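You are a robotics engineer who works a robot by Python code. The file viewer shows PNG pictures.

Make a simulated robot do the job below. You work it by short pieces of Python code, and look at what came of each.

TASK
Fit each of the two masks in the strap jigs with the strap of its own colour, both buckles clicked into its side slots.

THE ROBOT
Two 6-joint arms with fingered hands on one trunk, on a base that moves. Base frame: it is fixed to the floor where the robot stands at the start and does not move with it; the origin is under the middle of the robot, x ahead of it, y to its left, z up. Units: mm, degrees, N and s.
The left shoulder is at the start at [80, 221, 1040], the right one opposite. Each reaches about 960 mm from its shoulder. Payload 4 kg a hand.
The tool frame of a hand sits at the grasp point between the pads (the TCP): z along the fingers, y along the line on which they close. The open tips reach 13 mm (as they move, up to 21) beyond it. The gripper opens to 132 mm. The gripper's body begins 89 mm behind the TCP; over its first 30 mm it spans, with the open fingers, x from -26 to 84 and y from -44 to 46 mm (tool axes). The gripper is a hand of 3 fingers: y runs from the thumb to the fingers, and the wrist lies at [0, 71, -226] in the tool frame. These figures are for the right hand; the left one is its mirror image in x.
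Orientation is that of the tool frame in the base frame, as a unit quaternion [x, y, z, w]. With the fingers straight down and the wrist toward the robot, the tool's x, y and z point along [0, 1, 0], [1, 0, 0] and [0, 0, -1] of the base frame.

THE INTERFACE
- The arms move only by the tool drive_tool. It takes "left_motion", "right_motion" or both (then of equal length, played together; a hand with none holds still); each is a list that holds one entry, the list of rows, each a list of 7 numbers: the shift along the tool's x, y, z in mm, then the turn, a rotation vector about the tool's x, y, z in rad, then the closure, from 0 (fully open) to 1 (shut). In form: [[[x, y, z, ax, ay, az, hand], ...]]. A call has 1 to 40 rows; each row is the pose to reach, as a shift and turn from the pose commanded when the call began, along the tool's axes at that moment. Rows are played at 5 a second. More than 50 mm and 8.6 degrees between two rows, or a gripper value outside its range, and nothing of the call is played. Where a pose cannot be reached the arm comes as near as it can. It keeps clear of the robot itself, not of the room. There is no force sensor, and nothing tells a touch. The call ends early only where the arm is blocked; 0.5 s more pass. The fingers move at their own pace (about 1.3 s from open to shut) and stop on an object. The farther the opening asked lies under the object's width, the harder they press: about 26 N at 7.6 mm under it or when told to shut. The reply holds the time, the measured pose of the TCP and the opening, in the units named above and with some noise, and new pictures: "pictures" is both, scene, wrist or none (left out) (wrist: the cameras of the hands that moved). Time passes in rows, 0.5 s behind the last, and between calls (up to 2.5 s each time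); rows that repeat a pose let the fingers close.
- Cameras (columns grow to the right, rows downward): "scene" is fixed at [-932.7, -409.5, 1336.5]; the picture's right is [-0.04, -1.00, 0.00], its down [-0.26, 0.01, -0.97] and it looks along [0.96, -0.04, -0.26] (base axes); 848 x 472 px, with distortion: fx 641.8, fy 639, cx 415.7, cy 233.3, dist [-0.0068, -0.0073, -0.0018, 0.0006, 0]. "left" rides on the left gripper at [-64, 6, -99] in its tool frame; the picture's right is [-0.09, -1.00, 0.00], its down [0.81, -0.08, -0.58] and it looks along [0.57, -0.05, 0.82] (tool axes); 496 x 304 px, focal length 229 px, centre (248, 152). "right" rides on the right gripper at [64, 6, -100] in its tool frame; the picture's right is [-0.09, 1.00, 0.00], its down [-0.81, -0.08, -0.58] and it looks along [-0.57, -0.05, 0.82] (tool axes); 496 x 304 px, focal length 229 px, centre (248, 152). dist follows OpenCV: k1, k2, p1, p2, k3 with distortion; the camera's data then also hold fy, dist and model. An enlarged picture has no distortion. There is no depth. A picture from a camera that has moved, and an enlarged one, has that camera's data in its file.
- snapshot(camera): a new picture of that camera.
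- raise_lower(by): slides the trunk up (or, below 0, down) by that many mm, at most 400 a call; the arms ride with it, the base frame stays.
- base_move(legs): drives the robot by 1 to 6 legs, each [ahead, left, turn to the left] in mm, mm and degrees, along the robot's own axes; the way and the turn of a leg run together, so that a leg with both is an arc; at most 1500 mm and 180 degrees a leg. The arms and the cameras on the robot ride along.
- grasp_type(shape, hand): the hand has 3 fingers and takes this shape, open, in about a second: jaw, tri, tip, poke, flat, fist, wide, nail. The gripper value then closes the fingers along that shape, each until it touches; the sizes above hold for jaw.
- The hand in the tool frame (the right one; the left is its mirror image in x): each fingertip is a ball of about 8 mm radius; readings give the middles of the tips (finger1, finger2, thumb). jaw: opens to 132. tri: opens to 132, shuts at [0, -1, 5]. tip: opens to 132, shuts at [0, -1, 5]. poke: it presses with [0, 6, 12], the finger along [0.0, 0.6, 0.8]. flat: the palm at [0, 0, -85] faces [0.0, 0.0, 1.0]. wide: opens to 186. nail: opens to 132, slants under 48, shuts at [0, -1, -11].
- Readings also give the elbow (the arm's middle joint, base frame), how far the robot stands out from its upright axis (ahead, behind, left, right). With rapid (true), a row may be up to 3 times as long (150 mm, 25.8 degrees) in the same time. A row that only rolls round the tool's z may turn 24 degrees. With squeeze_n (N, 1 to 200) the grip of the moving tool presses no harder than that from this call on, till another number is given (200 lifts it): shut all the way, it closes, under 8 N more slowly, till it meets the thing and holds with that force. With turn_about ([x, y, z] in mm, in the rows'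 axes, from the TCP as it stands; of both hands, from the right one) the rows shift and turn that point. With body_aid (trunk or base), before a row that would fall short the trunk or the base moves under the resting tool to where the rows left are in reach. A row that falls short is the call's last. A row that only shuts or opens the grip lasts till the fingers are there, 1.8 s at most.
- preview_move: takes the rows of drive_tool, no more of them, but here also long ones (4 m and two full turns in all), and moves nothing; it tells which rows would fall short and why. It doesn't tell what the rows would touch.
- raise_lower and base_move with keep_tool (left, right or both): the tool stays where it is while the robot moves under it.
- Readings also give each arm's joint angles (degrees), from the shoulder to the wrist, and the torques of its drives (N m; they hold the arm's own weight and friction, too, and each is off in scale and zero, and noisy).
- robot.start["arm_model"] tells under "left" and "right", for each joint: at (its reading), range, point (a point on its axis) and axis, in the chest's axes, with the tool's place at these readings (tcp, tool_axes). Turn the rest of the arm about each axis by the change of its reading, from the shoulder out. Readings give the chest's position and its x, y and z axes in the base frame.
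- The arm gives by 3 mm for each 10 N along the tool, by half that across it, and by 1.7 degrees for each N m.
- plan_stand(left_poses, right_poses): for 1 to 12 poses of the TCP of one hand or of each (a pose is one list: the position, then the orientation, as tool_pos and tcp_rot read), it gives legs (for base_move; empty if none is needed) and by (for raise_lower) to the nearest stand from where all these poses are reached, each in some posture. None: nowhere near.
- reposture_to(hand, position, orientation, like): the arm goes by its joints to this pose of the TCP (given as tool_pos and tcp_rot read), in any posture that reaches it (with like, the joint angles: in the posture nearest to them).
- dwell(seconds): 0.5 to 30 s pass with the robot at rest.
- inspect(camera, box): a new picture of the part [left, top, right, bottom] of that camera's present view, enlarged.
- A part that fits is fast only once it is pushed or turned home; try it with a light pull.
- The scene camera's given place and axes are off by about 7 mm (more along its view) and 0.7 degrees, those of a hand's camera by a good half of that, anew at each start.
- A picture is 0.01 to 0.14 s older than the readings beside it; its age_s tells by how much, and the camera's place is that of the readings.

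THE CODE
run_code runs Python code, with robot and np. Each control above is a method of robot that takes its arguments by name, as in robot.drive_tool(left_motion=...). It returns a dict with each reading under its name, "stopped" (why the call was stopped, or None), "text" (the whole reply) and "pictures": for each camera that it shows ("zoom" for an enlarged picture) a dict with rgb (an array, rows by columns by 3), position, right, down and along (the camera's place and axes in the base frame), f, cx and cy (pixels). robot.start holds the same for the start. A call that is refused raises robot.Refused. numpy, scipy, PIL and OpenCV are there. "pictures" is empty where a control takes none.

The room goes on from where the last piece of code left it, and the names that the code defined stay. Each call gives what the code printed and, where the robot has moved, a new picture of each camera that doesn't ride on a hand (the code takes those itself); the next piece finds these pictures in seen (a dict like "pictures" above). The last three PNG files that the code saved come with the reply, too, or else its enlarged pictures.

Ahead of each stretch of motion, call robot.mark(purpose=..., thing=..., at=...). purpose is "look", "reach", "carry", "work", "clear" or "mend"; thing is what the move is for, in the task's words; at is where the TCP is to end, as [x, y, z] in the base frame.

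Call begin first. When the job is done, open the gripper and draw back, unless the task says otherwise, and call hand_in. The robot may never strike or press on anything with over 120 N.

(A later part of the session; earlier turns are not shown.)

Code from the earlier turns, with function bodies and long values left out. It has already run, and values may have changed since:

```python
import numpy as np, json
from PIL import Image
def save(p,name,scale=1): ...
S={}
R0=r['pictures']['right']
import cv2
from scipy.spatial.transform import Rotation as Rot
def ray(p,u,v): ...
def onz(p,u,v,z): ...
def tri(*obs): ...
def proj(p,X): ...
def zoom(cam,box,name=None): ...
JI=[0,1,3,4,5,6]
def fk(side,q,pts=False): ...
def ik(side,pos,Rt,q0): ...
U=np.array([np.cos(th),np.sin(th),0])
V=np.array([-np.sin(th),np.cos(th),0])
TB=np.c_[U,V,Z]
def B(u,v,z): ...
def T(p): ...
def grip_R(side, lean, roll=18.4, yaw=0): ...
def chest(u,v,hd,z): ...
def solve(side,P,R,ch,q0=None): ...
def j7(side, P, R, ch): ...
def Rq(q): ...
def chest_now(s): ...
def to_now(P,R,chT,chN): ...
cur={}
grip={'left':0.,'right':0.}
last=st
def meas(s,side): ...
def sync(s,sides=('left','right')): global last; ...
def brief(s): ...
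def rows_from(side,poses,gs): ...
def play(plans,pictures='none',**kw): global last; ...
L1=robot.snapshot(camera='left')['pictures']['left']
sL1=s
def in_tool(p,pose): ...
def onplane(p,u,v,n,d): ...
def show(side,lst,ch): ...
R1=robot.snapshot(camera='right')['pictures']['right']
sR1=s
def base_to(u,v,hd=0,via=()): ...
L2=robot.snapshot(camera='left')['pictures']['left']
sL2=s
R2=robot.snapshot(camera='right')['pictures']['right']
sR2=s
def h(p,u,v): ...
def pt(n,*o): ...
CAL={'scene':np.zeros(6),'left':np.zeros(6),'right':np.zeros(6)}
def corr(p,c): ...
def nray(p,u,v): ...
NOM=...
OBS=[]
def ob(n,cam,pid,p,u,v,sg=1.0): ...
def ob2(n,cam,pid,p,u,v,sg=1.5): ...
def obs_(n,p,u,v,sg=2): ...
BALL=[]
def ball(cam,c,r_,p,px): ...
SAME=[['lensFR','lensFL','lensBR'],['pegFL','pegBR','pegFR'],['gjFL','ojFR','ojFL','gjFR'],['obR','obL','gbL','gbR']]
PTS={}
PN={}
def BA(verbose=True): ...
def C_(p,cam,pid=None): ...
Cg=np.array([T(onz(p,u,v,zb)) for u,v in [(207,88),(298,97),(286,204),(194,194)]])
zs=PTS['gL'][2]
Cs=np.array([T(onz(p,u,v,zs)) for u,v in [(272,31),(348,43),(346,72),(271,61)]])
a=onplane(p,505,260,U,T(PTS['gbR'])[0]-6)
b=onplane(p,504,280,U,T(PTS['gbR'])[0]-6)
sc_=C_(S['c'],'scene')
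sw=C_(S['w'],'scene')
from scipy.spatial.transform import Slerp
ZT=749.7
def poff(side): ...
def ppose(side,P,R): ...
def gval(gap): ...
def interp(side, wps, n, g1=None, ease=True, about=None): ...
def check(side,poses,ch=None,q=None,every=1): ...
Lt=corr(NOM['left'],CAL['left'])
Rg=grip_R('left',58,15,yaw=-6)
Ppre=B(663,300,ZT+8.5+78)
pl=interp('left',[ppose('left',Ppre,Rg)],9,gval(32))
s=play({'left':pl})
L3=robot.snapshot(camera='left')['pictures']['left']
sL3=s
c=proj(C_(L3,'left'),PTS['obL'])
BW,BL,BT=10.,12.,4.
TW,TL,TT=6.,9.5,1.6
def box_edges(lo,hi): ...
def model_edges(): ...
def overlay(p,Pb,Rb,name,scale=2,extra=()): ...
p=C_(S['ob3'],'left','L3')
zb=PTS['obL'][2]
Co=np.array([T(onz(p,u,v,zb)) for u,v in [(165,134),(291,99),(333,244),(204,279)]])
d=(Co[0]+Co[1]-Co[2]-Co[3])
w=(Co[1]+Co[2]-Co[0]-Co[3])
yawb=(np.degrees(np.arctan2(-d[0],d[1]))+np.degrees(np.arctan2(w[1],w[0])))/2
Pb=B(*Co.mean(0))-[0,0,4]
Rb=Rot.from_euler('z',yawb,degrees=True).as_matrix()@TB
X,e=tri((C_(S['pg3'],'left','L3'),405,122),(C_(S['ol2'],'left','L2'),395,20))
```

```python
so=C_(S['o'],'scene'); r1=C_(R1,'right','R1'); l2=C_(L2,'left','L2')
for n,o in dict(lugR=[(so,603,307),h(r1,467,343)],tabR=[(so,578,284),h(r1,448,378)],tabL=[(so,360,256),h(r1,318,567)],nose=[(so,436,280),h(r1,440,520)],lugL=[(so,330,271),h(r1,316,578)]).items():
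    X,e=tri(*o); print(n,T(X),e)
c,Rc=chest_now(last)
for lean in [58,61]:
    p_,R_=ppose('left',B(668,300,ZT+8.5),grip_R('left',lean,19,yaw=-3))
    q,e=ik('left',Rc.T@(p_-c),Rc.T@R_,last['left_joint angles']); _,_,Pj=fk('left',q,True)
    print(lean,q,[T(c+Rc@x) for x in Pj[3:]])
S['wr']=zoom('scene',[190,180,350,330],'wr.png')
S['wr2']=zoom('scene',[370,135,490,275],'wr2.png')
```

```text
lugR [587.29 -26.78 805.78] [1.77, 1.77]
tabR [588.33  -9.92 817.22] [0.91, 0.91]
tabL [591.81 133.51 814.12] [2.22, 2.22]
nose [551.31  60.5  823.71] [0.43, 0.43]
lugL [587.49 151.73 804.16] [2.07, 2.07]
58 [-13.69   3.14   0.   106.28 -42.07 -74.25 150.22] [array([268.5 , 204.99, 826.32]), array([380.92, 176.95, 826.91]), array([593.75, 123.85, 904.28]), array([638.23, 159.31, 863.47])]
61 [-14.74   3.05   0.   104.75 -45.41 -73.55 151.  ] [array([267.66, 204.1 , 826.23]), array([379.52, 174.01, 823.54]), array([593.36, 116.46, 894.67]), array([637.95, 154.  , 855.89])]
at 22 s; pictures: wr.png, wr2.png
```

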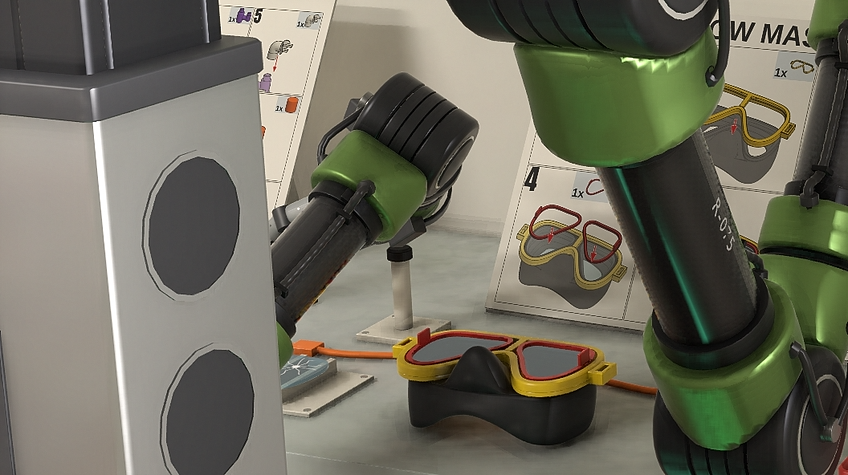

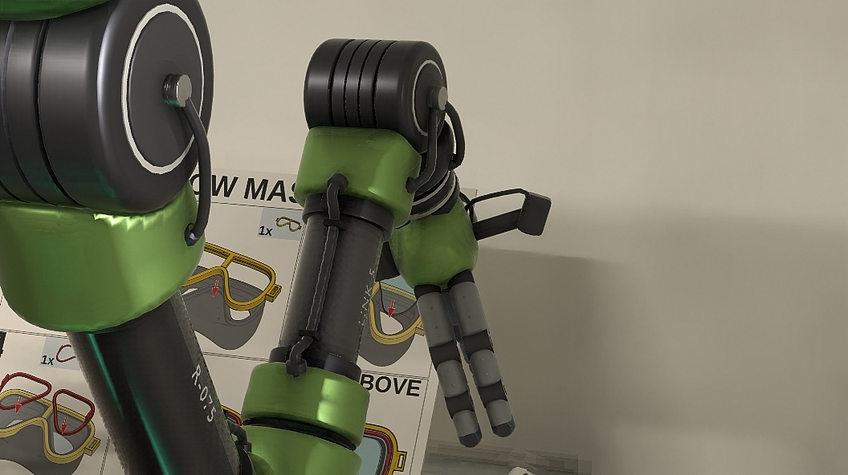

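```python
def cam_tool(p,side):
    # tool pose implied by a picture's camera data
    A=np.c_[p['right'],p['down'],p['along']]; n=NOM[side]; An=np.c_[n['right'],n['down'],n['along']]
    R=Rot.from_matrix(A@np.linalg.inv(An)).as_matrix(); return p['position']-R@n['position'],R
def blend(side,s,K=0.6):
    p,R=meas(s,side); p0,R0_=cur[side]
    cur[side]=(p0+K*(p-p0),Rot.from_rotvec(K*Rot.from_matrix(R@R0_.T).as_rotvec()).as_matrix()@R0_)
for p,s_,sd in [(L1,sL1,'left'),(L2,sL2,'left'),(L3,sL3,'left'),(R1,sR1,'right'),(R2,sR2,'right')]:
    a,b=cam_tool(p,sd); m=meas(s_,sd); print(T(a-m[0]),np.degrees(Rot.from_matrix(b@m[1].T).as_rotvec()))
blend('left',last,0.7)
Pg=B(668.3,300.4,ZT+8.5+2.5); Rg=grip_R('left',60,14,yaw=-2.5)
pl=interp('left',[ppose('left',Pg,Rg)],9)
robot.mark(purpose='reach',thing='orange strap, left buckle',at=pl[0][-1][0].tolist())
s=play({'left':pl}); brief(s); blend('left',s,0.4)
L4=robot.snapshot(camera='left')['pictures']['left']; sL4=s; save(L4,'l4.png',2)
S['ob4']=zoom('left',[190,90,320,175],'ob4.png')
overlay(C_(S['ob4'],'left'),Pb,Rb,'ov.png')
```

```text
[0.64 0.45 1.64] [0.16 0.07 0.05]
[-0.01  0.02 -0.84] [-0.04  0.02  0.11]
[-1.03  1.05 -0.23] [ 0.14 -0.06  0.06]
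[ 2.12 -0.69  0.92] [-0.12 -0.05  0.03]
[ 0.24 -0.94 -0.66] [-0.02  0.06  0.07]
left err [-1.25  0.27  1.71] 0.18 deg
left uvz [668.46 299.8  769.6 ] gap 32.7 q [-15.0, 2.6, 0.0, 105.8, -47.9, -73.0, 156.2] tips [[-12.4, 23.4, 5.6], [12.4, 24.2, 4.2], [-0.4, -24.5, 4.5]]
right uvz [ 669.86 -303.93  919.1 ] gap 132.0 q [3.1, 23.0, 0.0, 125.8, -3.2, -110.5, 151.0] tips [[12.3, 73.6, 5.4], [-11.8, 74.1, 5.3], [0.5, -74.2, 4.2]]
t 24.6 stopped None base [123.5, -51.8, -21.5] chest [123.6, -50.0, 1198.5]
at 25 s; pictures: scene, l4.png, ob4.png, ov.png
```

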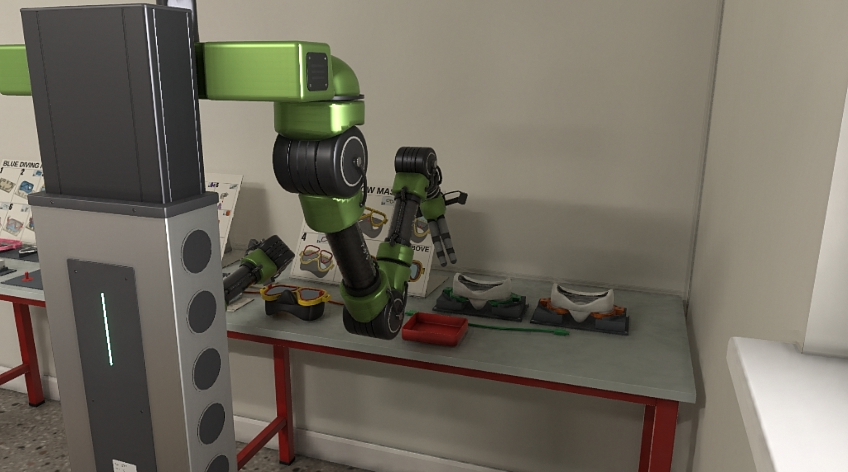

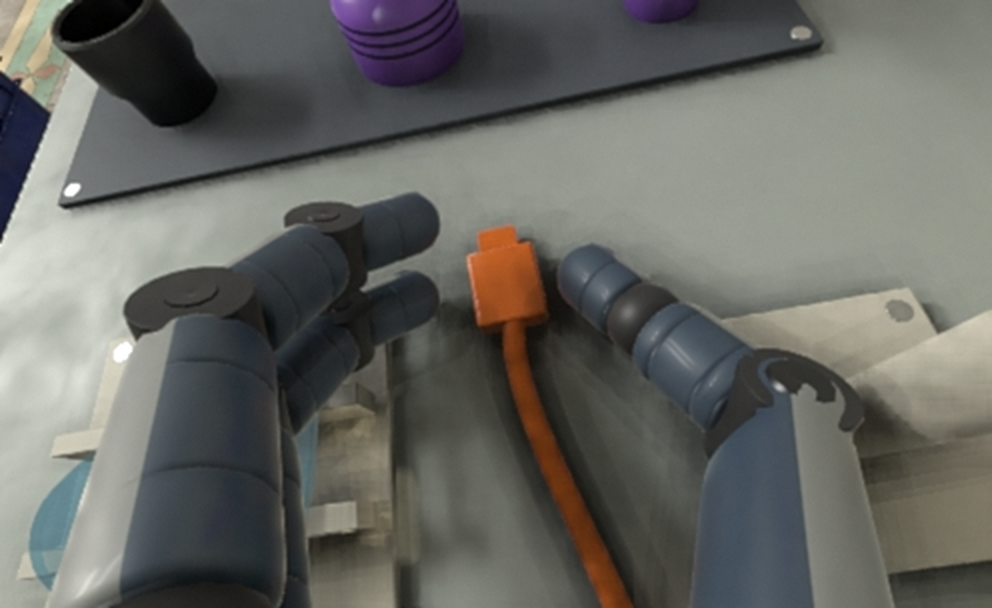

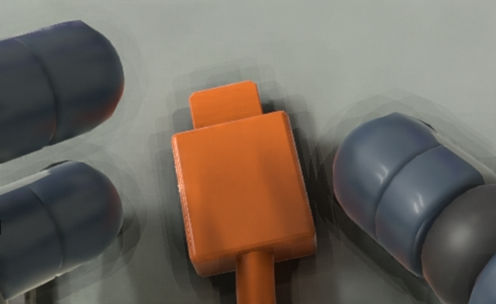

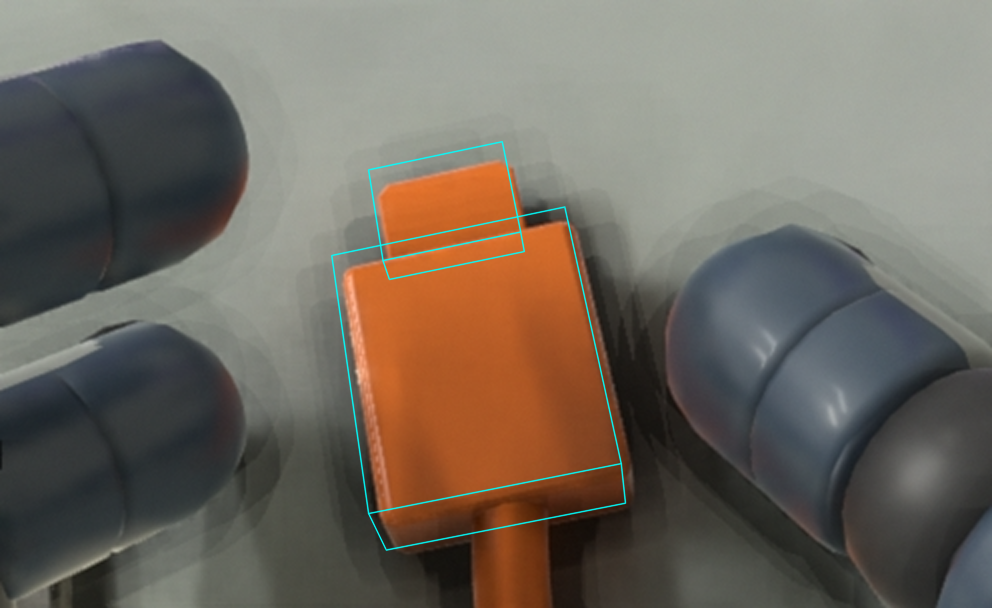

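```python
ob('obL','left','L4',S['ob4'],243,184,3)
ob2('snBR','left','L4',L4,801,34); ob2('snBR','left','L3',L3,721,148)
ob2('snFR','left','L4',L4,72,190); ob2('snFR','left','L1',L1,635,245)
ob2('lensBL','left','L4',L4,122,352,2); ob2('pegBL','left','L4',L4,899,311,2); SAME[1].append('pegBL'); SAME.append(['snBR','snFR'])
ball('left',[-12,23.9,5.2],7.7,S['ob4'],[(80,20),(110,43),(124,80),(113,114)])
ball('left',[12,23.9,5.0],7.7,S['ob4'],[(72,161),(104,176),(122,208),(113,240)])
ball('left',[0,-24.5,4.3],8.7,S['ob4'],[(395,112),(352,130),(333,168),(340,203)])
BA()
def tool_from_pic(p,side,pid):
    q=corr(p,CAL[side]+PN.get(pid,0)); n=corr(NOM[side],CAL[side])
    R=np.c_[q['right'],q['down'],q['along']]@np.c_[n['right'],n['down'],n['along']].T
    return q['position']-R@n['position'],R
pt_,Rt_=tool_from_pic(L4,'left','L4'); print(T(pt_),T(cur['left'][0]))
for t in [(12,23.9,5),(0,-24.5,4.3)]: print(T(pt_+Rt_@np.array(t)))
```

```text
res lensFR left L1 [0.87 5.44]
res lensFR scene None [-7.36 -4.31]
res lensFL left L2 [-6.98 -3.15]
res lensFL scene None [10.3  -5.42]
res lensBR left L2 [-0.21 -2.95]
res lensBR scene None [-1.34 -6.42]
res pegBR scene None [-9.06 -0.92]
res ojFR right R0 [-1.81 -2.18]
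res ojFR scene None [ 0.72 -3.8 ]
res obR right R2 [0.77 3.56]
res obR scene None [1.02 3.79]
res obL left L1 [-1.49  5.5 ]
res obL left L2 [ 7.2  -0.82]
res obL scene None [ 4.98 10.42]
res gbL scene None [2.24 1.18]
res lensBR left L3 [-0.3   3.32]
res lensBL left L3 [-13.5    8.87]
res lensBL left L2 [-8.49  4.33]
res obL left L3 [13.76 -8.67]
res obL left L4 [-13.79   1.44]
res snBR left L4 [ 2.84 -0.5 ]
res snBR left L3 [-4.73  0.63]
res snFR left L4 [-1.38  4.66]
res snFR left L1 [ 4.46 -6.01]
res lensBL left L4 [13.65 -3.28]
ball left [-0.7  -0.35  0.3   0.56]
ball left [ 0.01 -0.02  0.26  0.2 ]
ball left [-0.58 -0.29  0.45  0.81]
ball right [-0.33 -0.55 -0.18 -0.14]
ball right [ 0.25 -0.3  -0.44]
ball right [ 0.4  -0.41 -0.68 -0.84]
ball left [-1.03 -0.76  0.42  1.3 ]
ball left [-0.57 -0.65  0.21  0.6 ]
ball left [-0.84 -0.52  0.37  1.1 ]
cost 1655.5958604721682 {'scene': array([  7.37, -34.28,  35.48,   0.32,  -0.81,   1.12]), 'left': array([-1.89, -3.3 ,  0.88, -2.82,  0.36,  0.79]), 'right': array([ 2.91,  1.92,  1.59, -0.68, -0.96,  0.2 ])}
gL [ 777.11 -270.95  815.61] [1.72 1.01 2.33]
gbL [ 681.58 -213.8   780.8 ] [1.08 0.99 1.55]
gbR [ 670.91 -561.71  780.81] [2.58 2.02 1.56]
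gjFL [ 726.24 -253.06  779.74] [1.12 0.91 1.93]
gjFR [ 711.82 -462.74  779.83] [2.34 1.63 1.94]
lensBL [624.77 279.86 799.84] [0.67 0.83 1.37]
lensBR [630.12 210.61 796.46] [0.68 0.69 1.38]
lensFL [557.75 285.46 796.24] [1.1  1.09 1.38]
lensFR [547.55 216.18 796.42] [1.03 1.18 1.38]
obL [670.59 289.06 780.66] [0.63 0.84 1.51]
obR [682.22 -55.39 780.86] [1.3  1.06 1.55]
ojFL [ 711.31 -494.42  779.83] [2.35 1.71 1.94]
ojFR [ 710.94 -700.    779.49] [2.63 2.33 1.95]
pegBL [725.96 269.63 792.1 ] [1.6  0.81 1.96]
pegBR [749.08 219.82 792.01] [0.99 0.8  1.94]
pegFL [706.76 260.42 792.2 ] [0.81 0.91 1.94]
pegFR [707.43 219.75 792.1 ] [0.78 0.77 1.96]
snBR [784.05 380.89 735.3 ] [1.96 1.38 1.56]
snFR [522.65 372.71 735.57] [1.09 1.22 1.52]
[672.4  305.55 749.2 ] [669.21 299.63 768.58]
[646.47 308.04 741.33]
[696.26 305.29 742.18]
at 25 s; pictures: none, as the robot has not moved
```

```python
OBS[:]=[(('lensFL',)+o[1:]) if (o[0]=='lensBL' and o[2]=='L4') else o for o in OBS]
BA(); ZT=PTS['obL'][2]-8
pt_,Rt_=tool_from_pic(L4,'left','L4'); print(T(pt_),T(cur['left'][0]),ZT)
for t in [(12,23.9,5),(0,-24.5,4.3)]: print(T(pt_+Rt_@np.array(t)))
```

```text
ball left [-0.09 -0.19  0.    0.  ]
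ball left [ 0.86  0.42  0.13 -0.39]
ball left [ 0.34 -0.04  0.02  0.03]
ball right [-0.15 -0.27  0.09  0.05]
ball right [ 0.61  0.1  -0.19]
ball right [ 0.09 -0.18 -0.07 -0.11]
ball left [-0.38 -0.57  0.17  0.86]
ball left [ 0.33 -0.15  0.1   0.04]
ball left [ 0.08 -0.2   0.01  0.38]
cost 16.255628812995788 {'scene': array([ 1.34, -2.06,  4.03,  0.81, -0.7 , -0.44]), 'left': array([-0.32,  2.17, -0.83,  0.03, -0.31,  0.58]), 'right': array([ 1.34,  3.86,  2.63,  0.31, -0.31,  0.06])}
gL [ 785.37 -271.47  792.92] [1.75 1.05 2.37]
gbL [ 681.49 -213.45  757.34] [1.13 1.02 1.62]
gbR [ 689.92 -569.58  757.36] [2.7  2.12 1.62]
gjFL [ 729.51 -254.27  756.45] [1.15 0.95 1.99]
gjFR [ 732.26 -466.92  756.38] [2.45 1.71 2.01]
lensBL [626.71 305.68 753.85] [0.86 1.17 1.57]
lensBR [627.1  217.79 753.84] [0.79 0.83 1.56]
lensFL [545.73 305.05 753.81] [1.13 1.24 1.54]
lensFR [546.94 216.94 753.9 ] [1.15 1.29 1.56]
obL [669.26 304.17 757.3 ] [0.75 1.   1.58]
obR [682.86 -52.13 757.29] [1.37 1.12 1.61]
ojFL [ 731.82 -499.72  756.43] [2.46 1.8  2.01]
ojFR [ 733.79 -712.41  756.42] [2.74 2.47 2.02]
pegBL [767.14 278.   753.36] [1.96 1.05 2.14]
pegBR [766.57 229.53 753.31] [1.26 0.93 2.12]
pegFL [717.61 277.29 753.41] [1.05 1.13 2.11]
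pegFR [718.19 229.03 753.36] [0.98 0.92 2.14]
snBR [784.02 381.95 753.7 ] [2.09 1.43 1.57]
snFR [505.6  380.58 753.66] [1.06 1.22 1.52]
[668.31 299.47 769.06] [669.21 299.63 768.58] 749.3016949738976
[642.31 302.   761.46]
[692.11 299.23 761.8 ]
at 25 s; pictures: none, as the robot has not moved
```

```python
cur['left']=((pt_+cur['left'][0])/2,cur['left'][1])
def seq(side,items):
    # items: (pinch point, R, gap)
    return [ppose(side,P,R) for P,R,g in items],[gval(g) for P,R,g in items]
zc_=ZT+8.5-0.9
items=[(B(669,300.4,zc_+2),grip_R('left',60,14.3,-2.5),29),(B(669,300.4,zc_+.5),grip_R('left',60,15.2,-2.5),26),(B(669,300.4,zc_),grip_R('left',60,16.5,-2.5),22),
 (B(669,300.4,zc_),grip_R('left',60,18,-2.5),17),(B(669,300.4,zc_),grip_R('left',60,18.7,-2.5),12),(B(669,300.4,zc_),grip_R('left',60,18.7,-2.5),8),(B(669,300.4,zc_),grip_R('left',60,18.7,-2.5),8)]
s=play({'left':seq('left',items)}); brief(s)
L5=robot.snapshot(camera='left')['pictures']['left']; sL5=s; save(L5,'l5.png',2)
S['ob5']=zoom('left',[190,90,320,175],'ob5.png')
```

```text
left err [ 1.59 -1.94  1.63] 0.5 deg
left uvz [672.47 297.5  765.6 ] gap 14.3 q [-14.6, 3.5, 0.0, 105.0, -45.2, -74.2, 151.8] tips [[-12.0, 1.9, -0.6], [12.2, 17.5, 4.2], [-0.1, -6.0, -0.7]]
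right uvz [ 669.58 -304.58  918.9 ] gap 132.0 q [3.1, 23.0, 0.0, 125.7, -3.2, -110.5, 151.0] tips [[12.3, 73.6, 5.4], [-11.8, 74.1, 5.3], [0.5, -74.2, 4.2]]
t 26.3 stopped None base [123.6, -51.8, -21.5] chest [123.8, -50.7, 1198.4]
at 26 s; pictures: scene, l5.png, ob5.png
```

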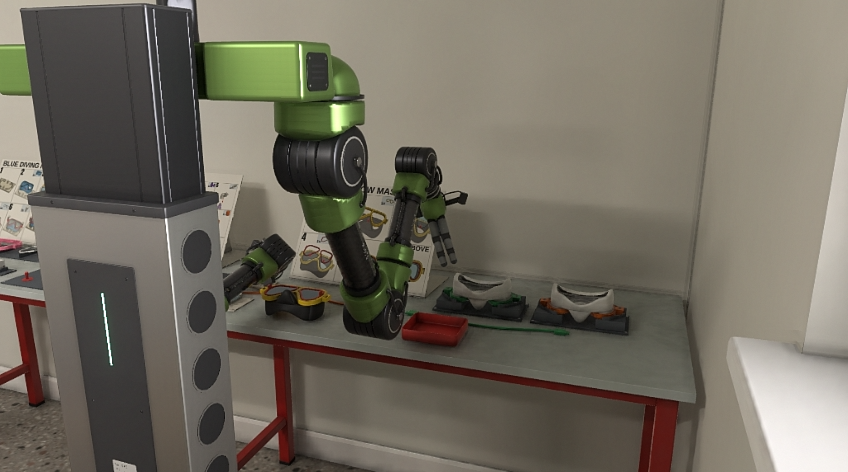

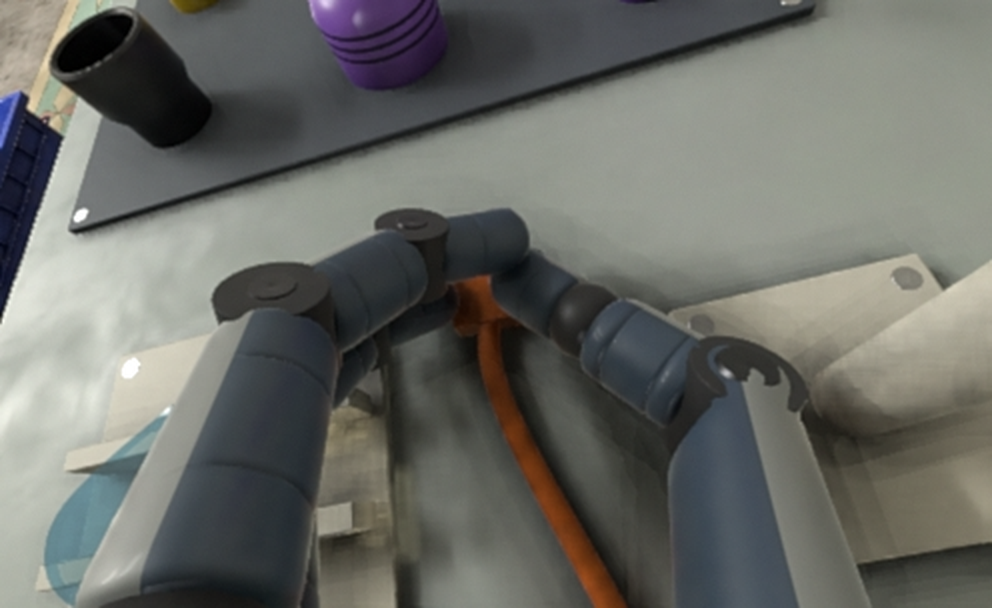

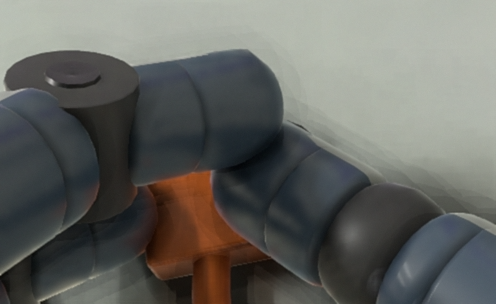

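```python
robot.mark(purpose='mend',thing='orange strap: let go of the slipped pinch',at=(cur['left'][0]+[0,0,210]).tolist())
items=[(B(669,300.4,zc_+1),grip_R('left',60,18,-2.5),30),(B(669,300.4,zc_+2.5),grip_R('left',60,16,-2.5),31),(B(668.5,300.4,zc_+5),grip_R('left',60,15,-3),31),(B(668,300.4,zc_+12),grip_R('left',60,15,-3),31)]
s=play({'left':seq('left',items)}); print(s['left_fingertips'])
S['ob6']=zoom('left',[190,90,320,175],'ob6.png')
s=robot.raise_lower(by=200); sync(s); brief(s)
chN=chest_now(s)
for z in [930,758]:
    print(solve('left',B(683,-52,z),grip_R('left',0,0,0),chN,[-30,30,0,90,-30,-80,-150]))
p=C_(R2,'right','R2'); p1=C_(S['r1z'],'right','R1')
save(S['r1z'],'r1z.png',2); save(robot.snapshot(camera='left')['pictures']['left'],'l.png',2)
```

```text
left err [ 1.09  0.06 -1.17] 0.43 deg
[[-12.5, 23.1, 4.9], [11.9, 23.6, 5.1], [-0.1, -25.3, 3.7]]
left uvz [668.71 300.54 974.7 ] gap 31.6 q [-14.8, 2.9, 0.0, 106.9, -46.8, -73.9, 153.6] tips [[-11.6, 23.8, 5.4], [11.9, 23.6, 5.1], [-0.1, -25.3, 3.7]]
right uvz [ 669.73 -303.88 1119.6 ] gap 132.0 q [3.1, 23.1, 0.0, 125.9, -3.2, -110.7, 151.0] tips [[12.3, 73.6, 5.4], [-11.8, 74.1, 5.3], [0.5, -74.2, 4.2]]
t 30.8 stopped None base [123.5, -51.8, -21.5] chest [124.1, -50.1, 1397.6]
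[array([ -33.82,   18.41,    0.  ,   95.11,  -21.53,  -79.51, -148.45])]
[array([ -33.82,   16.94,    0.  ,   68.26,  -26.65,  -53.54, -135.96])]
at 31 s; pictures: scene, ob6.png, r1z.png, l.png
```

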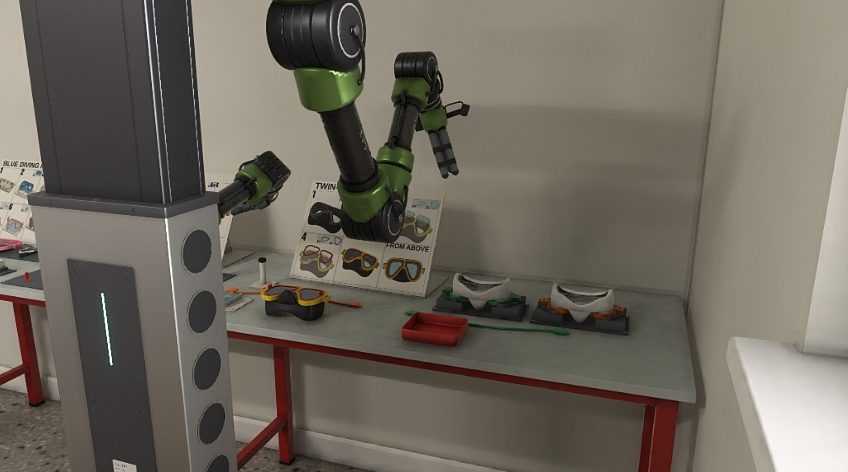

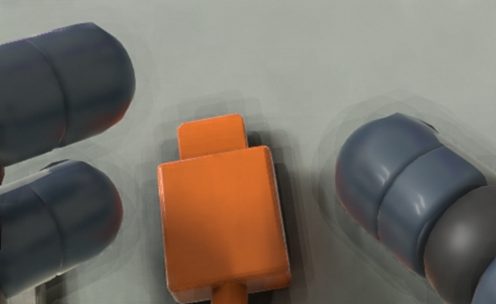

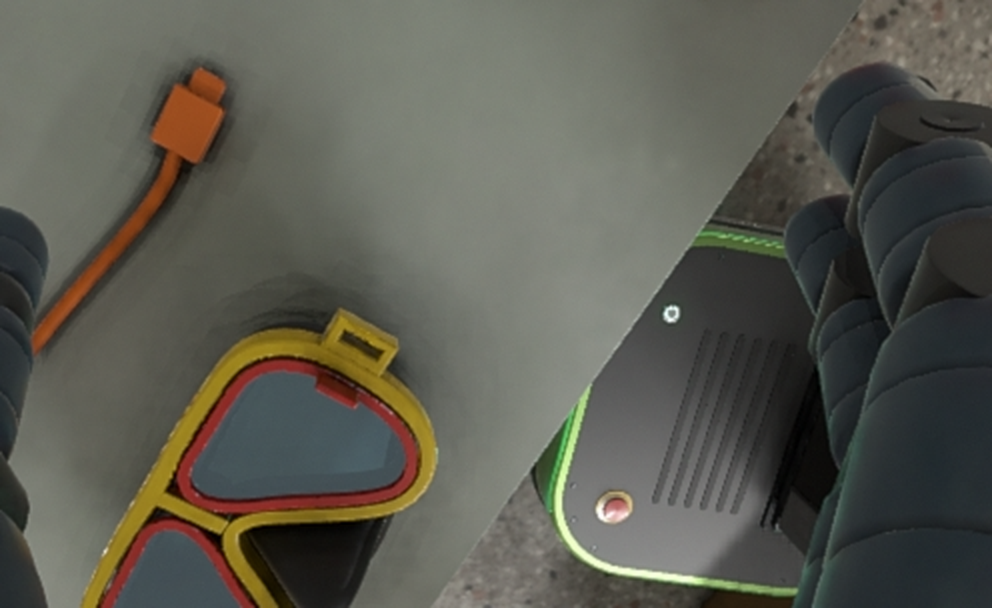

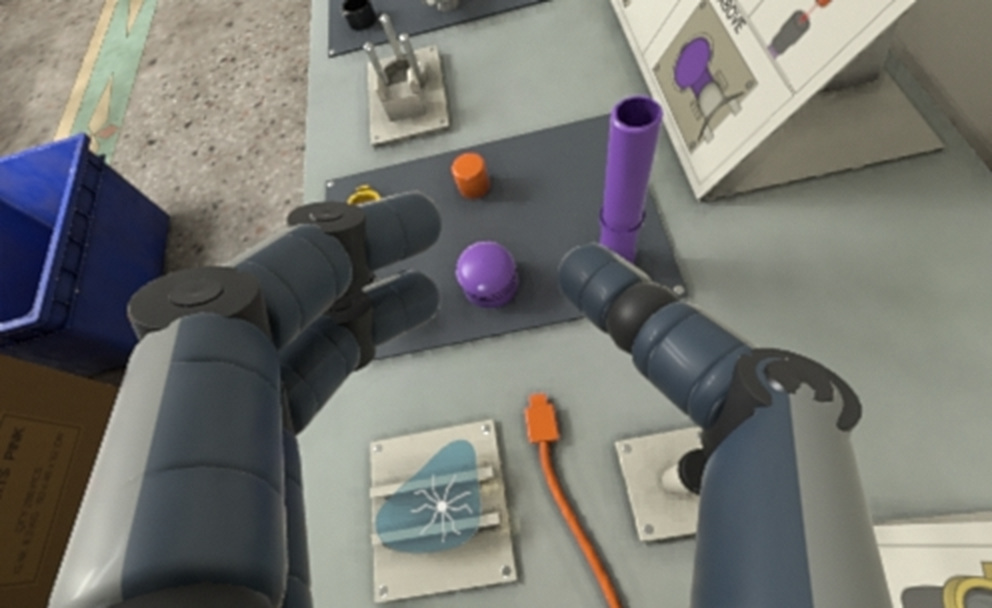

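```python
p=C_(S['r1z'],'right','R1'); zb=757.3
Co=np.array([T(onz(p,u/2,v/2,zb)) for u,v in [(178,84),(224,108),(200,164),(151,138)]]); print(Co,Co.mean(0))
d=(Co[2]+Co[3]-Co[0]-Co[1]); w=(Co[0]+Co[3]-Co[1]-Co[2]); print(np.degrees(np.arctan2(-d[0],d[1])),np.degrees(np.arctan2(w[1],w[0])))
cd=C_(S['card'],'scene'); a=onz(cd,632,446,750); print('card',T(a),T(onplane(cd,708,58,V,T(a)[1])),T(onz(cd,139,372,750)))
HPL=np.array([[12,30,13],[-12,30,13],[0,-30,13],[0,-62,-48],[0,58,-50],[-84,6,-100],[0,0,-90]],float)
q0=np.array(last['left_joint angles']); P1=B(683,-52,915); R1_=grip_R('left',0,0,2)
q1=solve('left',P1,R1_,chN,[-30,30,0,90,-30,-80,-150])[0]
for s_ in np.linspace(0,1,11):
    q=q0+(q1-q0)*s_; p_,R_=fk('left',q); p_=chN[0]+chN[1]@p_; R_=chN[1]@R_
    H=np.array([T(p_+R_@x) for x in HPL]); print(round(s_,1),T(p_),'maxu',H[H[:,0].argmax()].round(),'minz',H[:,2].min().round())
```

```text
[[693.61 -63.72 757.3 ]
 [674.97 -64.98 757.3 ]
 [672.84 -41.39 757.3 ]
 [693.14 -40.49 757.3 ]] [683.64 -52.64 757.3 ]
3.169500394724109 3.199020121381871
card [ 810.81 -198.64  750.  ] [ 984.69 -198.64 1007.94] [835.58 227.54 750.  ]
0.0 [668.01 300.1  977.38] maxu [725. 247. 987.] minz 964.0
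0.1 [ 701.87  289.36 1010.7 ] maxu [738. 223. 988.] minz 988.0
0.2 [ 746.17  257.04 1037.03] maxu [ 766.  258. 1011.] minz 989.0
0.3 [ 789.03  203.26 1049.64] maxu [ 803.  207. 1021.] minz 988.0
0.4 [ 818.59  134.31 1045.65] maxu [ 836.  122. 1073.] minz 985.0
0.5 [ 826.72   61.18 1026.47] maxu [ 844.   56. 1056.] minz 980.0
0.6 [811.63  -3.43 997.12] maxu [ 828.  -24. 1020.] minz 973.0
0.7 [778.51 -48.86 964.75] maxu [796. -29. 945.] minz 945.0
0.8 [737.93 -69.75 936.79] maxu [761. -53. 921.] minz 921.0
0.9 [702.54 -67.91 919.14] maxu [752. -26. 963.] minz 904.0
1.0 [683.01 -51.97 914.99] maxu [745. -50. 963.] minz 902.0
at 31 s; pictures: none, as the robot has not moved
```

```python
robot.mark(purpose='reach',thing='orange strap, buckle',at=B(683.3,-52.5,800).tolist())
s=robot.grasp_type(shape='nail',hand='left'); grip['left']=0.
R1_=grip_R('left',0,0,3)
s=robot.reposture_to(hand='left',position=P1.tolist(),orientation=Rot.from_matrix(R1_).as_quat().tolist(),like=q1.tolist()); sync(s); brief(s)
L7=robot.snapshot(camera='left')['pictures']['left']; sL7=s; save(L7,'l7.png',2)
c=proj(C_(L7,'left'),PTS['obR']); S['ob7']=zoom('left',[c[0]-41,c[1]-25,c[0]+42,c[1]+26],'ob7.png')
pl=interp('left',[(B(683.3,-52.5,800),R1_)],8,gval(32),about=[0,0,0])
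s=play({'left':pl}); brief(s); blend('left',s,0.5)
L8=robot.snapshot(camera='left')['pictures']['left']; sL8=s; save(L8,'l8.png',2)
c=proj(C_(L8,'left'),PTS['obR']); S['ob8']=zoom('left',[c[0]-75,c[1]-25,c[0]+75,c[1]+67],'ob8.png')
```

```text
left uvz [684.63 -52.49 916.  ] gap 131.8 q [-34.2, 17.9, 0.0, 93.6, -23.4, -78.8, -144.7] tips [[-11.8, 72.9, 6.5], [11.6, 74.3, 4.4], [0.8, -74.7, 4.5]]
right uvz [ 669.45 -304.52 1120.1 ] gap 132.0 q [3.1, 23.1, 0.0, 126.0, -3.2, -110.8, 150.9] tips [[12.3, 73.6, 5.4], [-11.8, 74.1, 5.3], [0.5, -74.2, 4.2]]
t 38.2 stopped None base [123.5, -51.8, -21.5] chest [123.7, -50.5, 1397.7]
left err [-0.45 -0.37 -1.2 ] 0.19 deg
left uvz [682.85 -52.87 798.8 ] gap 33.6 q [-34.4, 15.9, 0.0, 77.0, -26.7, -61.8, -136.1] tips [[-12.5, 24.8, -11.0], [12.0, 23.9, -10.9], [-0.1, -24.1, -12.8]]
right uvz [ 669.33 -304.78 1121.7 ] gap 132.0 q [3.1, 23.1, 0.0, 126.0, -3.2, -110.8, 150.9] tips [[12.3, 73.6, 5.4], [-11.8, 74.1, 5.3], [0.5, -74.2, 4.2]]
t 40.3 stopped None base [123.5, -51.8, -21.5] chest [123.6, -50.5, 1397.7]
at 40 s; pictures: scene, ob7.png, l8.png, ob8.png
```

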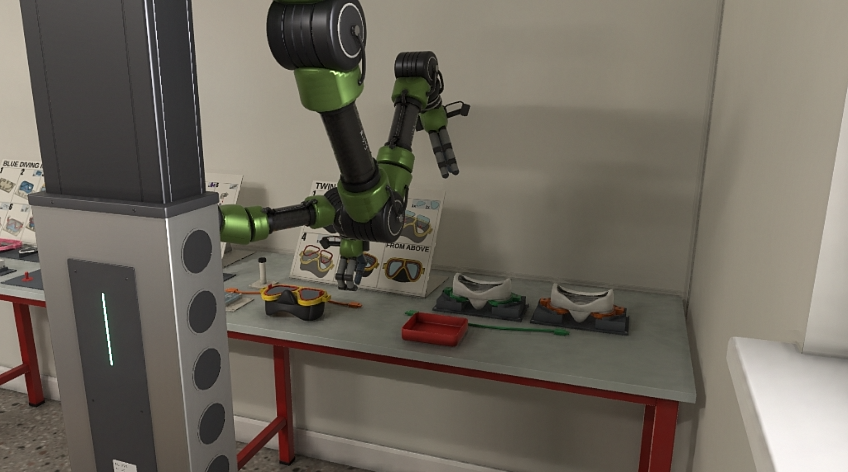

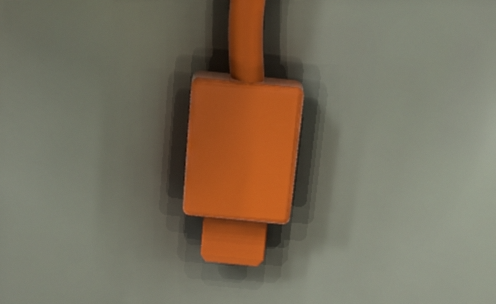

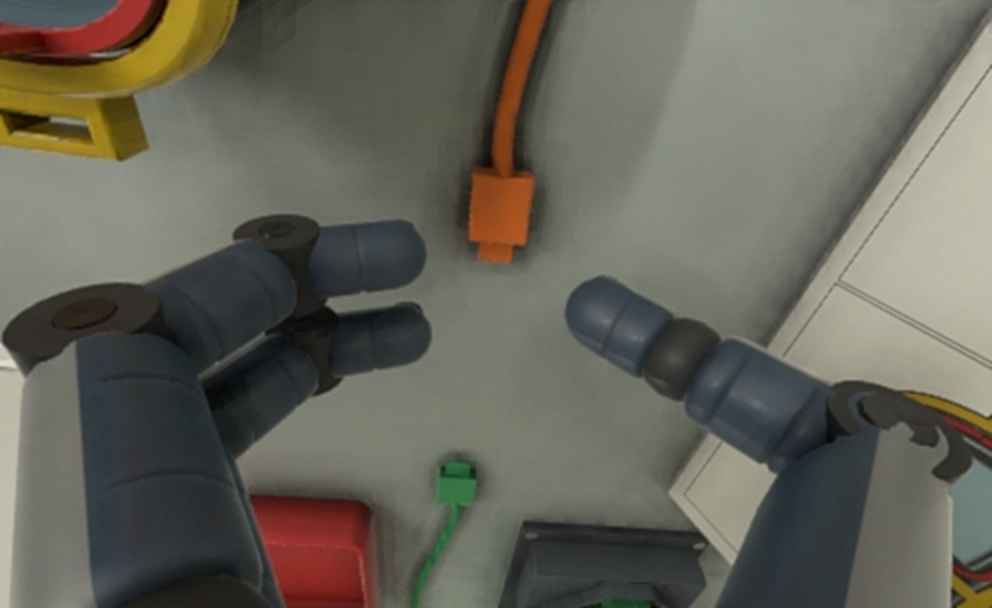

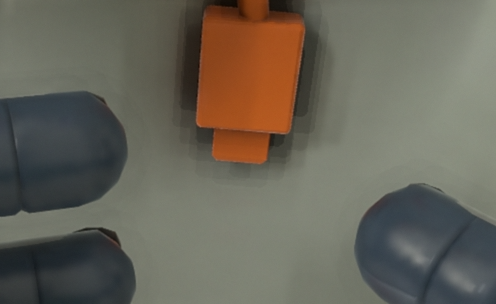

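```python
ob('obR','left','L7',S['ob7'],243,152,3); ob('obR','left','L8',S['ob8'],250,75,3)
ball('left',[-12,24.2,-11],7.7,S['ob8'],[(85,91),(117,115),(128,148),(115,186)])
ball('left',[0,-24.4,-12.6],8.7,S['ob8'],[(413,183),(374,200),(355,240),(365,280)])
BA(False); print(T(PTS['obR']))
pt_,Rt_=tool_from_pic(L8,'left','L8'); print(T(pt_),T(cur['left'][0]))
cur['left']=((pt_+cur['left'][0])/2,cur['left'][1])
p=C_(S['ob8'],'left','L8'); zb=PTS['obR'][2]
Co=np.array([T(onz(p,u,v,zb)) for u,v in [(203,13),(305,22),(291,135),(195,125)]]); print(Co,Co.mean(0))
d=(Co[0]+Co[1]-Co[2]-Co[3]); w=(Co[1]+Co[2]-Co[0]-Co[3]); yawb=(np.degrees(np.arctan2(-d[0],d[1]))+np.degrees(np.arctan2(w[1],w[0])))/2; print(yawb)
cb=Co.mean(0); Rg=grip_R('left',0,0,yawb)
Pg=B(cb[0],cb[1],zb-8-3.6)
pl=interp('left',[(Pg,Rg)],7,about=[0,0,0])
s=play({'left':pl}); brief(s)
S['ob9']=zoom('left',[175,100,325,192],'ob9.png')
S['sc9']=zoom('scene',[325,275,375,315],'sc9.png')
```

```text
ball left [-0.03 -0.04  0.18  0.13]
ball left [ 0.93  0.58  0.3  -0.28]
ball left [ 0.36 -0.06 -0.06 -0.06]
ball right [-0.16 -0.27  0.1   0.05]
ball right [ 0.61  0.12 -0.18]
ball right [ 0.09 -0.18 -0.08 -0.11]
ball left [-0.32 -0.41  0.34  0.95]
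ball left [0.4  0.01 0.25 0.12]
ball left [ 0.11 -0.24 -0.08  0.27]
ball left [-0.59 -1.   -0.79 -0.04]
ball left [ 0.31  0.12 -0.06  0.11]
cost 19.453402788904175 {'scene': array([ 1.05, -2.18,  3.31,  0.79, -0.68, -0.43]), 'left': array([-0.06,  2.23, -0.58,  0.09, -0.37,  0.59]), 'right': array([ 1.4 ,  3.92,  2.64,  0.33, -0.33,  0.06])}
[683.09 -51.84 756.66]
[682.31 -52.53 798.81] [683.07 -52.68 799.4 ]
[[672.38 -40.1  756.66]
 [692.21 -39.28 756.66]
 [693.65 -63.89 756.66]
 [673.16 -64.19 756.66]] [682.85 -51.86 756.66]
2.091494831015896
left err [0.86 0.08 3.24] 0.52 deg
left uvz [683.71 -51.78 748.3 ] gap 31.9 q [-34.3, 17.2, 0.0, 66.4, -29.2, -53.3, -131.7] tips [[-10.9, 22.6, -10.8], [11.3, 23.1, -9.9], [-0.4, -24.4, -11.7]]
right uvz [ 668.91 -304.52 1122.1 ] gap 132.0 q [3.1, 23.1, 0.0, 125.9, -3.2, -110.8, 150.9] tips [[12.3, 73.6, 5.4], [-11.8, 74.1, 5.3], [0.5, -74.2, 4.2]]
t 42.1 stopped None base [123.6, -51.8, -21.5] chest [124.5, -50.4, 1397.3]
at 42 s; pictures: scene, ob9.png, sc9.png
```

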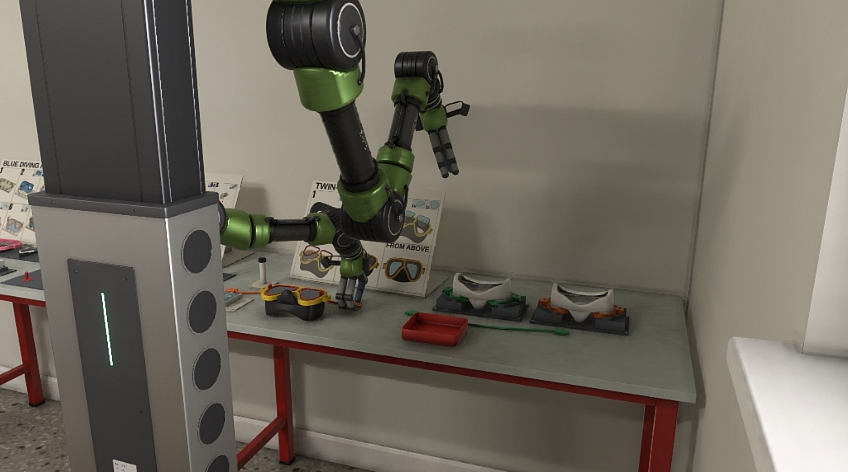

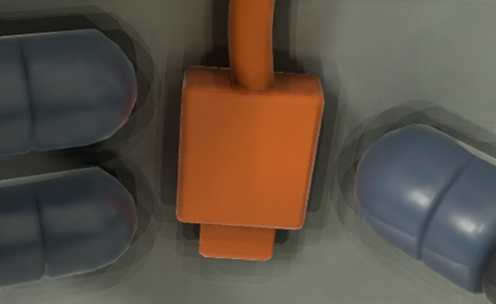

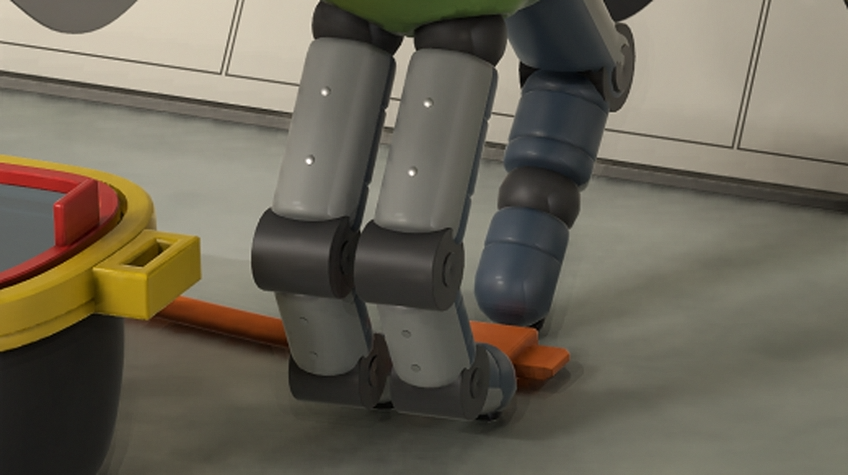

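```python
p0,R0_=cur['left']
s=play({'left':([(p0+[0,0,1.2],R0_)]*3,[1.,1.,1.])},squeeze_n=6); print(s['left_finger_gap'],s['left_fingertips'])
S['ob10']=zoom('left',[175,100,325,192],'ob10.png')
robot.mark(purpose='carry',thing='orange strap',at=(p0+[0,0,30]).tolist())
s=play({'left':([(p0+[0,0,z]+V*z*0.05,R0_) for z in (6,14,22,30)],[1.]*4)}); brief(s)
S['ob11']=zoom('left',[175,100,325,192],'ob11.png')
S['sc11']=zoom('scene',[305,265,385,315],'sc11.png')
```

```text
left err [ 0.66 -0.21  1.54] 0.35 deg
18.1 [[-11.6, 15.5, -11.1], [11.9, 15.5, -11.1], [-0.5, -17.5, -13.0]]
left err [-1.64 -2.71 -0.66] 0.52 deg
left uvz [681.21 -53.07 774.4 ] gap 16.9 q [-34.3, 16.1, 0.0, 72.7, -27.4, -58.0, -134.7] tips [[-11.6, 15.5, -11.1], [11.9, 15.5, -11.1], [-0.5, -17.0, -11.8]]
right uvz [ 669.43 -304.75 1121.7 ] gap 132.0 q [3.1, 23.1, 0.0, 125.9, -3.2, -110.8, 150.9] tips [[12.3, 73.6, 5.4], [-11.8, 74.1, 5.3], [0.5, -74.2, 4.2]]
t 44.7 stopped None base [123.5, -51.8, -21.5] chest [124.4, -52.4, 1396.6]
at 45 s; pictures: scene, ob10.png, ob11.png, sc11.png
```

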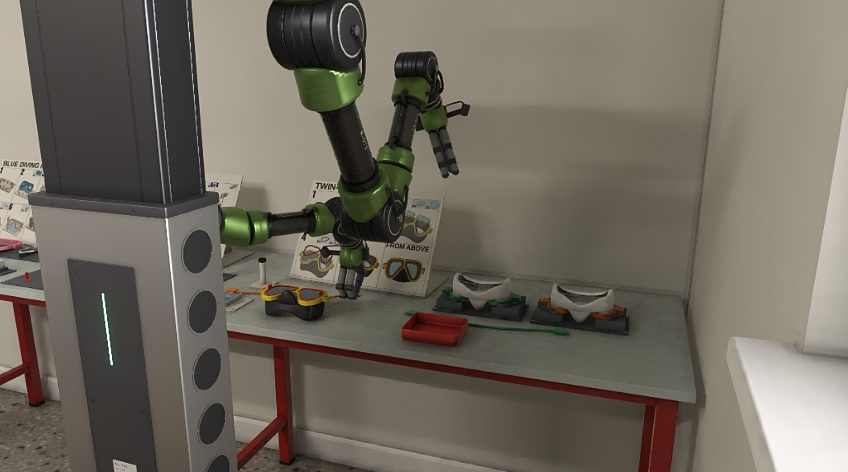

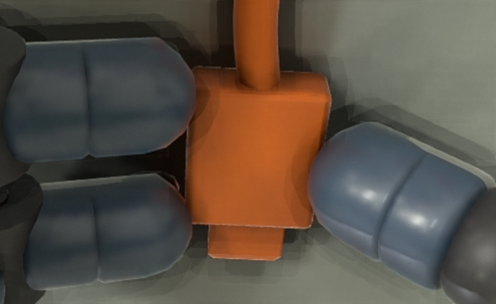

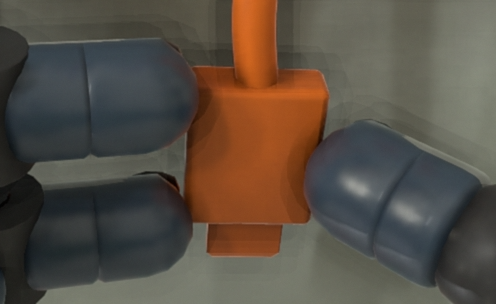

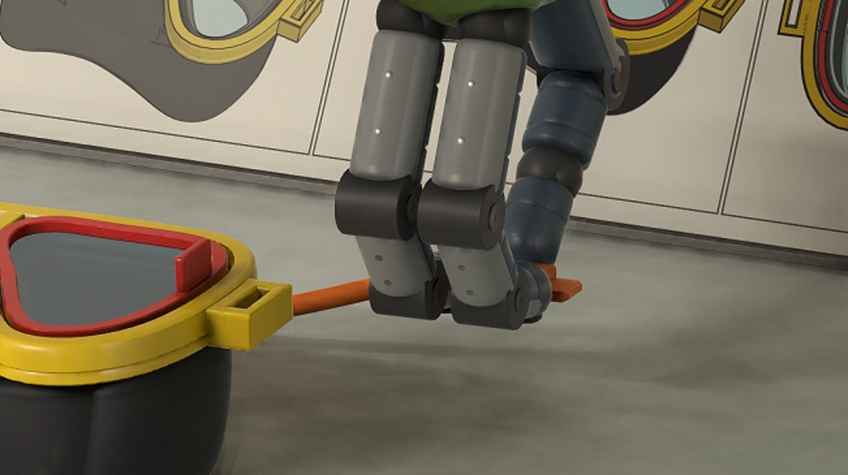

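```python
blend('left',last,0.4); blend('right',last,0.6)
wp=[(B(684,-25,880),grip_R('left',-15,0,2)),(B(684,20,1000),grip_R('left',-35,0,0)),(B(680,30,1110),grip_R('left',-50,0,0)),(B(670,-10,1200),grip_R('left',-58,0,0))]
plL=interp('left',wp,22,about=[0,0,0]); check('left',plL[0])
plR=interp('right',[ppose('right',B(650,-420,960),grip_R('right',-15,13,0))],22,gval(44)); check('right',plR[0])
check('left',[(B(640,-280,1215),grip_R('left',-58,0,0))]);check('left',[(B(640,-280,1215),grip_R('left',-80,0,0))])
check('right',[ppose('right',B(640,-310,865),grip_R('right',-15,19,0))])
```

```text
left q min [ -33.    9.   75.  -25.  -87. -154.    0.] max [  -2.   20.  126.   36.  -58. -133.    0.] end [  -5.   20.  126.   36.  -87. -133.    0.]
right q min [   4.   16.  102.   -2. -110.  148.    0.] max [ 36.  23. 125.  40. -94. 154.   0.] end [ 36.  17. 102.  40. -94. 148.   0.]
left q min [ -40.   31.  110.    4.  -75. -115.    0.] max [ -40.   31.  110.    4.  -75. -115.    0.] end [ -40.   31.  110.    4.  -75. -115.    0.]
left q min [ -37.   20.  111.   15.  -50. -108.    0.] max [ -37.   20.  111.   15.  -50. -108.    0.] end [ -37.   20.  111.   15.  -50. -108.    0.]
right q min [ 25.   4. 102.  39. -80. 143.   0.] max [ 25.   4. 102.  39. -80. 143.   0.] end [ 25.   4. 102.  39. -80. 143.   0.]
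at 45 s; pictures: none, as the robot has not moved
```

```python
robot.mark(purpose='carry',thing='orange strap',at=plL[0][-1][0].tolist())
s=play({'left':plL,'right':plR},squeeze_n=6); brief(s)
save(robot.snapshot(camera='left')['pictures']['left'],'l.png',2)
S['sc12']=zoom('scene',[230,60,500,330],'sc12.png')
S['ob12']=zoom('left',[175,100,325,192],'ob12.png')
```

```text
left err [-0.43  2.19 -1.1 ] 0.27 deg
right err [ 0.6   0.57 -0.44] 0.26 deg
left uvz [ 669.57   -7.81 1198.9 ] gap 0.0 q [-4.9, 19.8, 0.0, 126.3, 36.0, -86.9, -132.8] tips [[-12.0, 5.3, -11.4], [11.9, 3.8, -10.8], [-0.7, -5.0, -13.0]]
right uvz [ 651.95 -426.19  962.2 ] gap 44.5 q [36.5, 16.6, 0.0, 101.6, 40.3, -93.9, 147.3] tips [[12.1, 30.0, 4.5], [-12.4, 29.9, 5.1], [0.1, -30.8, 4.3]]
t 50.1 stopped None base [123.5, -51.8, -21.5] chest [124.2, -52.5, 1396.6]
at 50 s; pictures: scene, l.png, sc12.png, ob12.png
```

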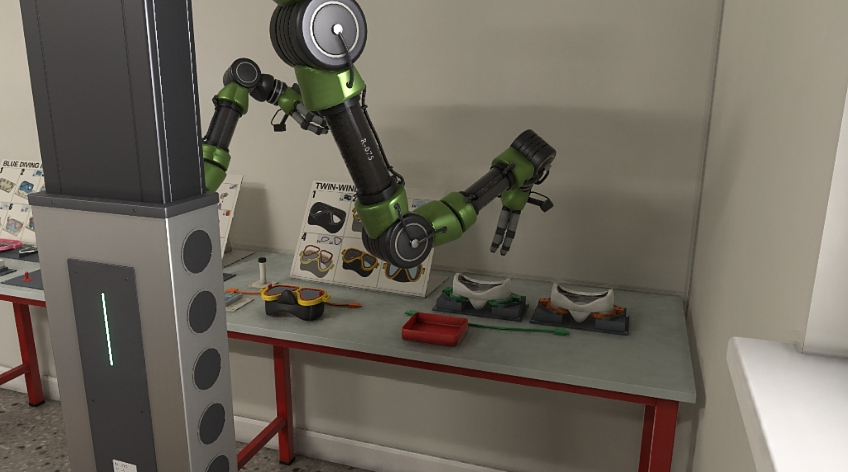

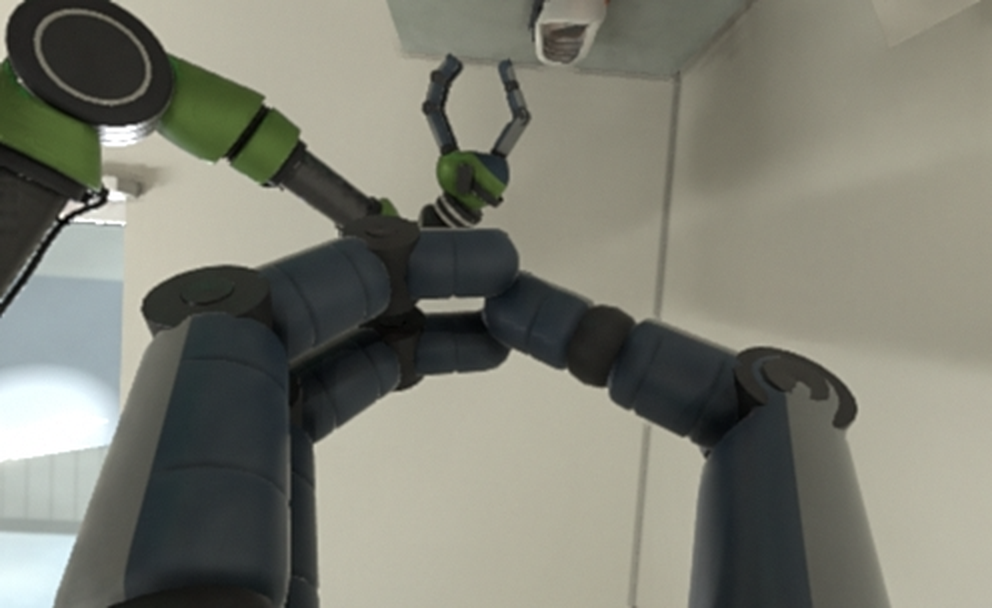

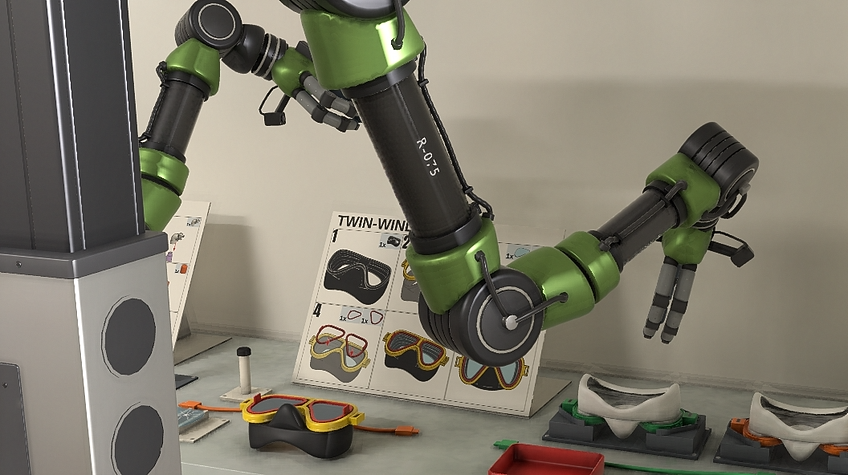

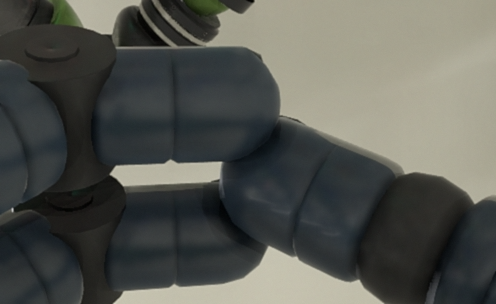

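```python
from scipy.spatial import ConvexHull
from skimage import measure
```

```text
Traceback (most recent call last):
  File "code35", line 3, in <module>
    from skimage import measure
ModuleNotFoundError: No module named 'skimage'
at 50 s; pictures: none, as the robot has not moved
```

```python
S['sc13']=zoom('scene',[333,293,373,316],'sc13.png')
S['sc14']=zoom('scene',[215,278,255,301],'sc14.png')
S['rr']=zoom('right',[0,0,496,304]); save(robot.snapshot(camera='right')['pictures']['right'],'r.png',2)
```

```text
at 50 s; pictures: sc13.png, sc14.png, r.png
```

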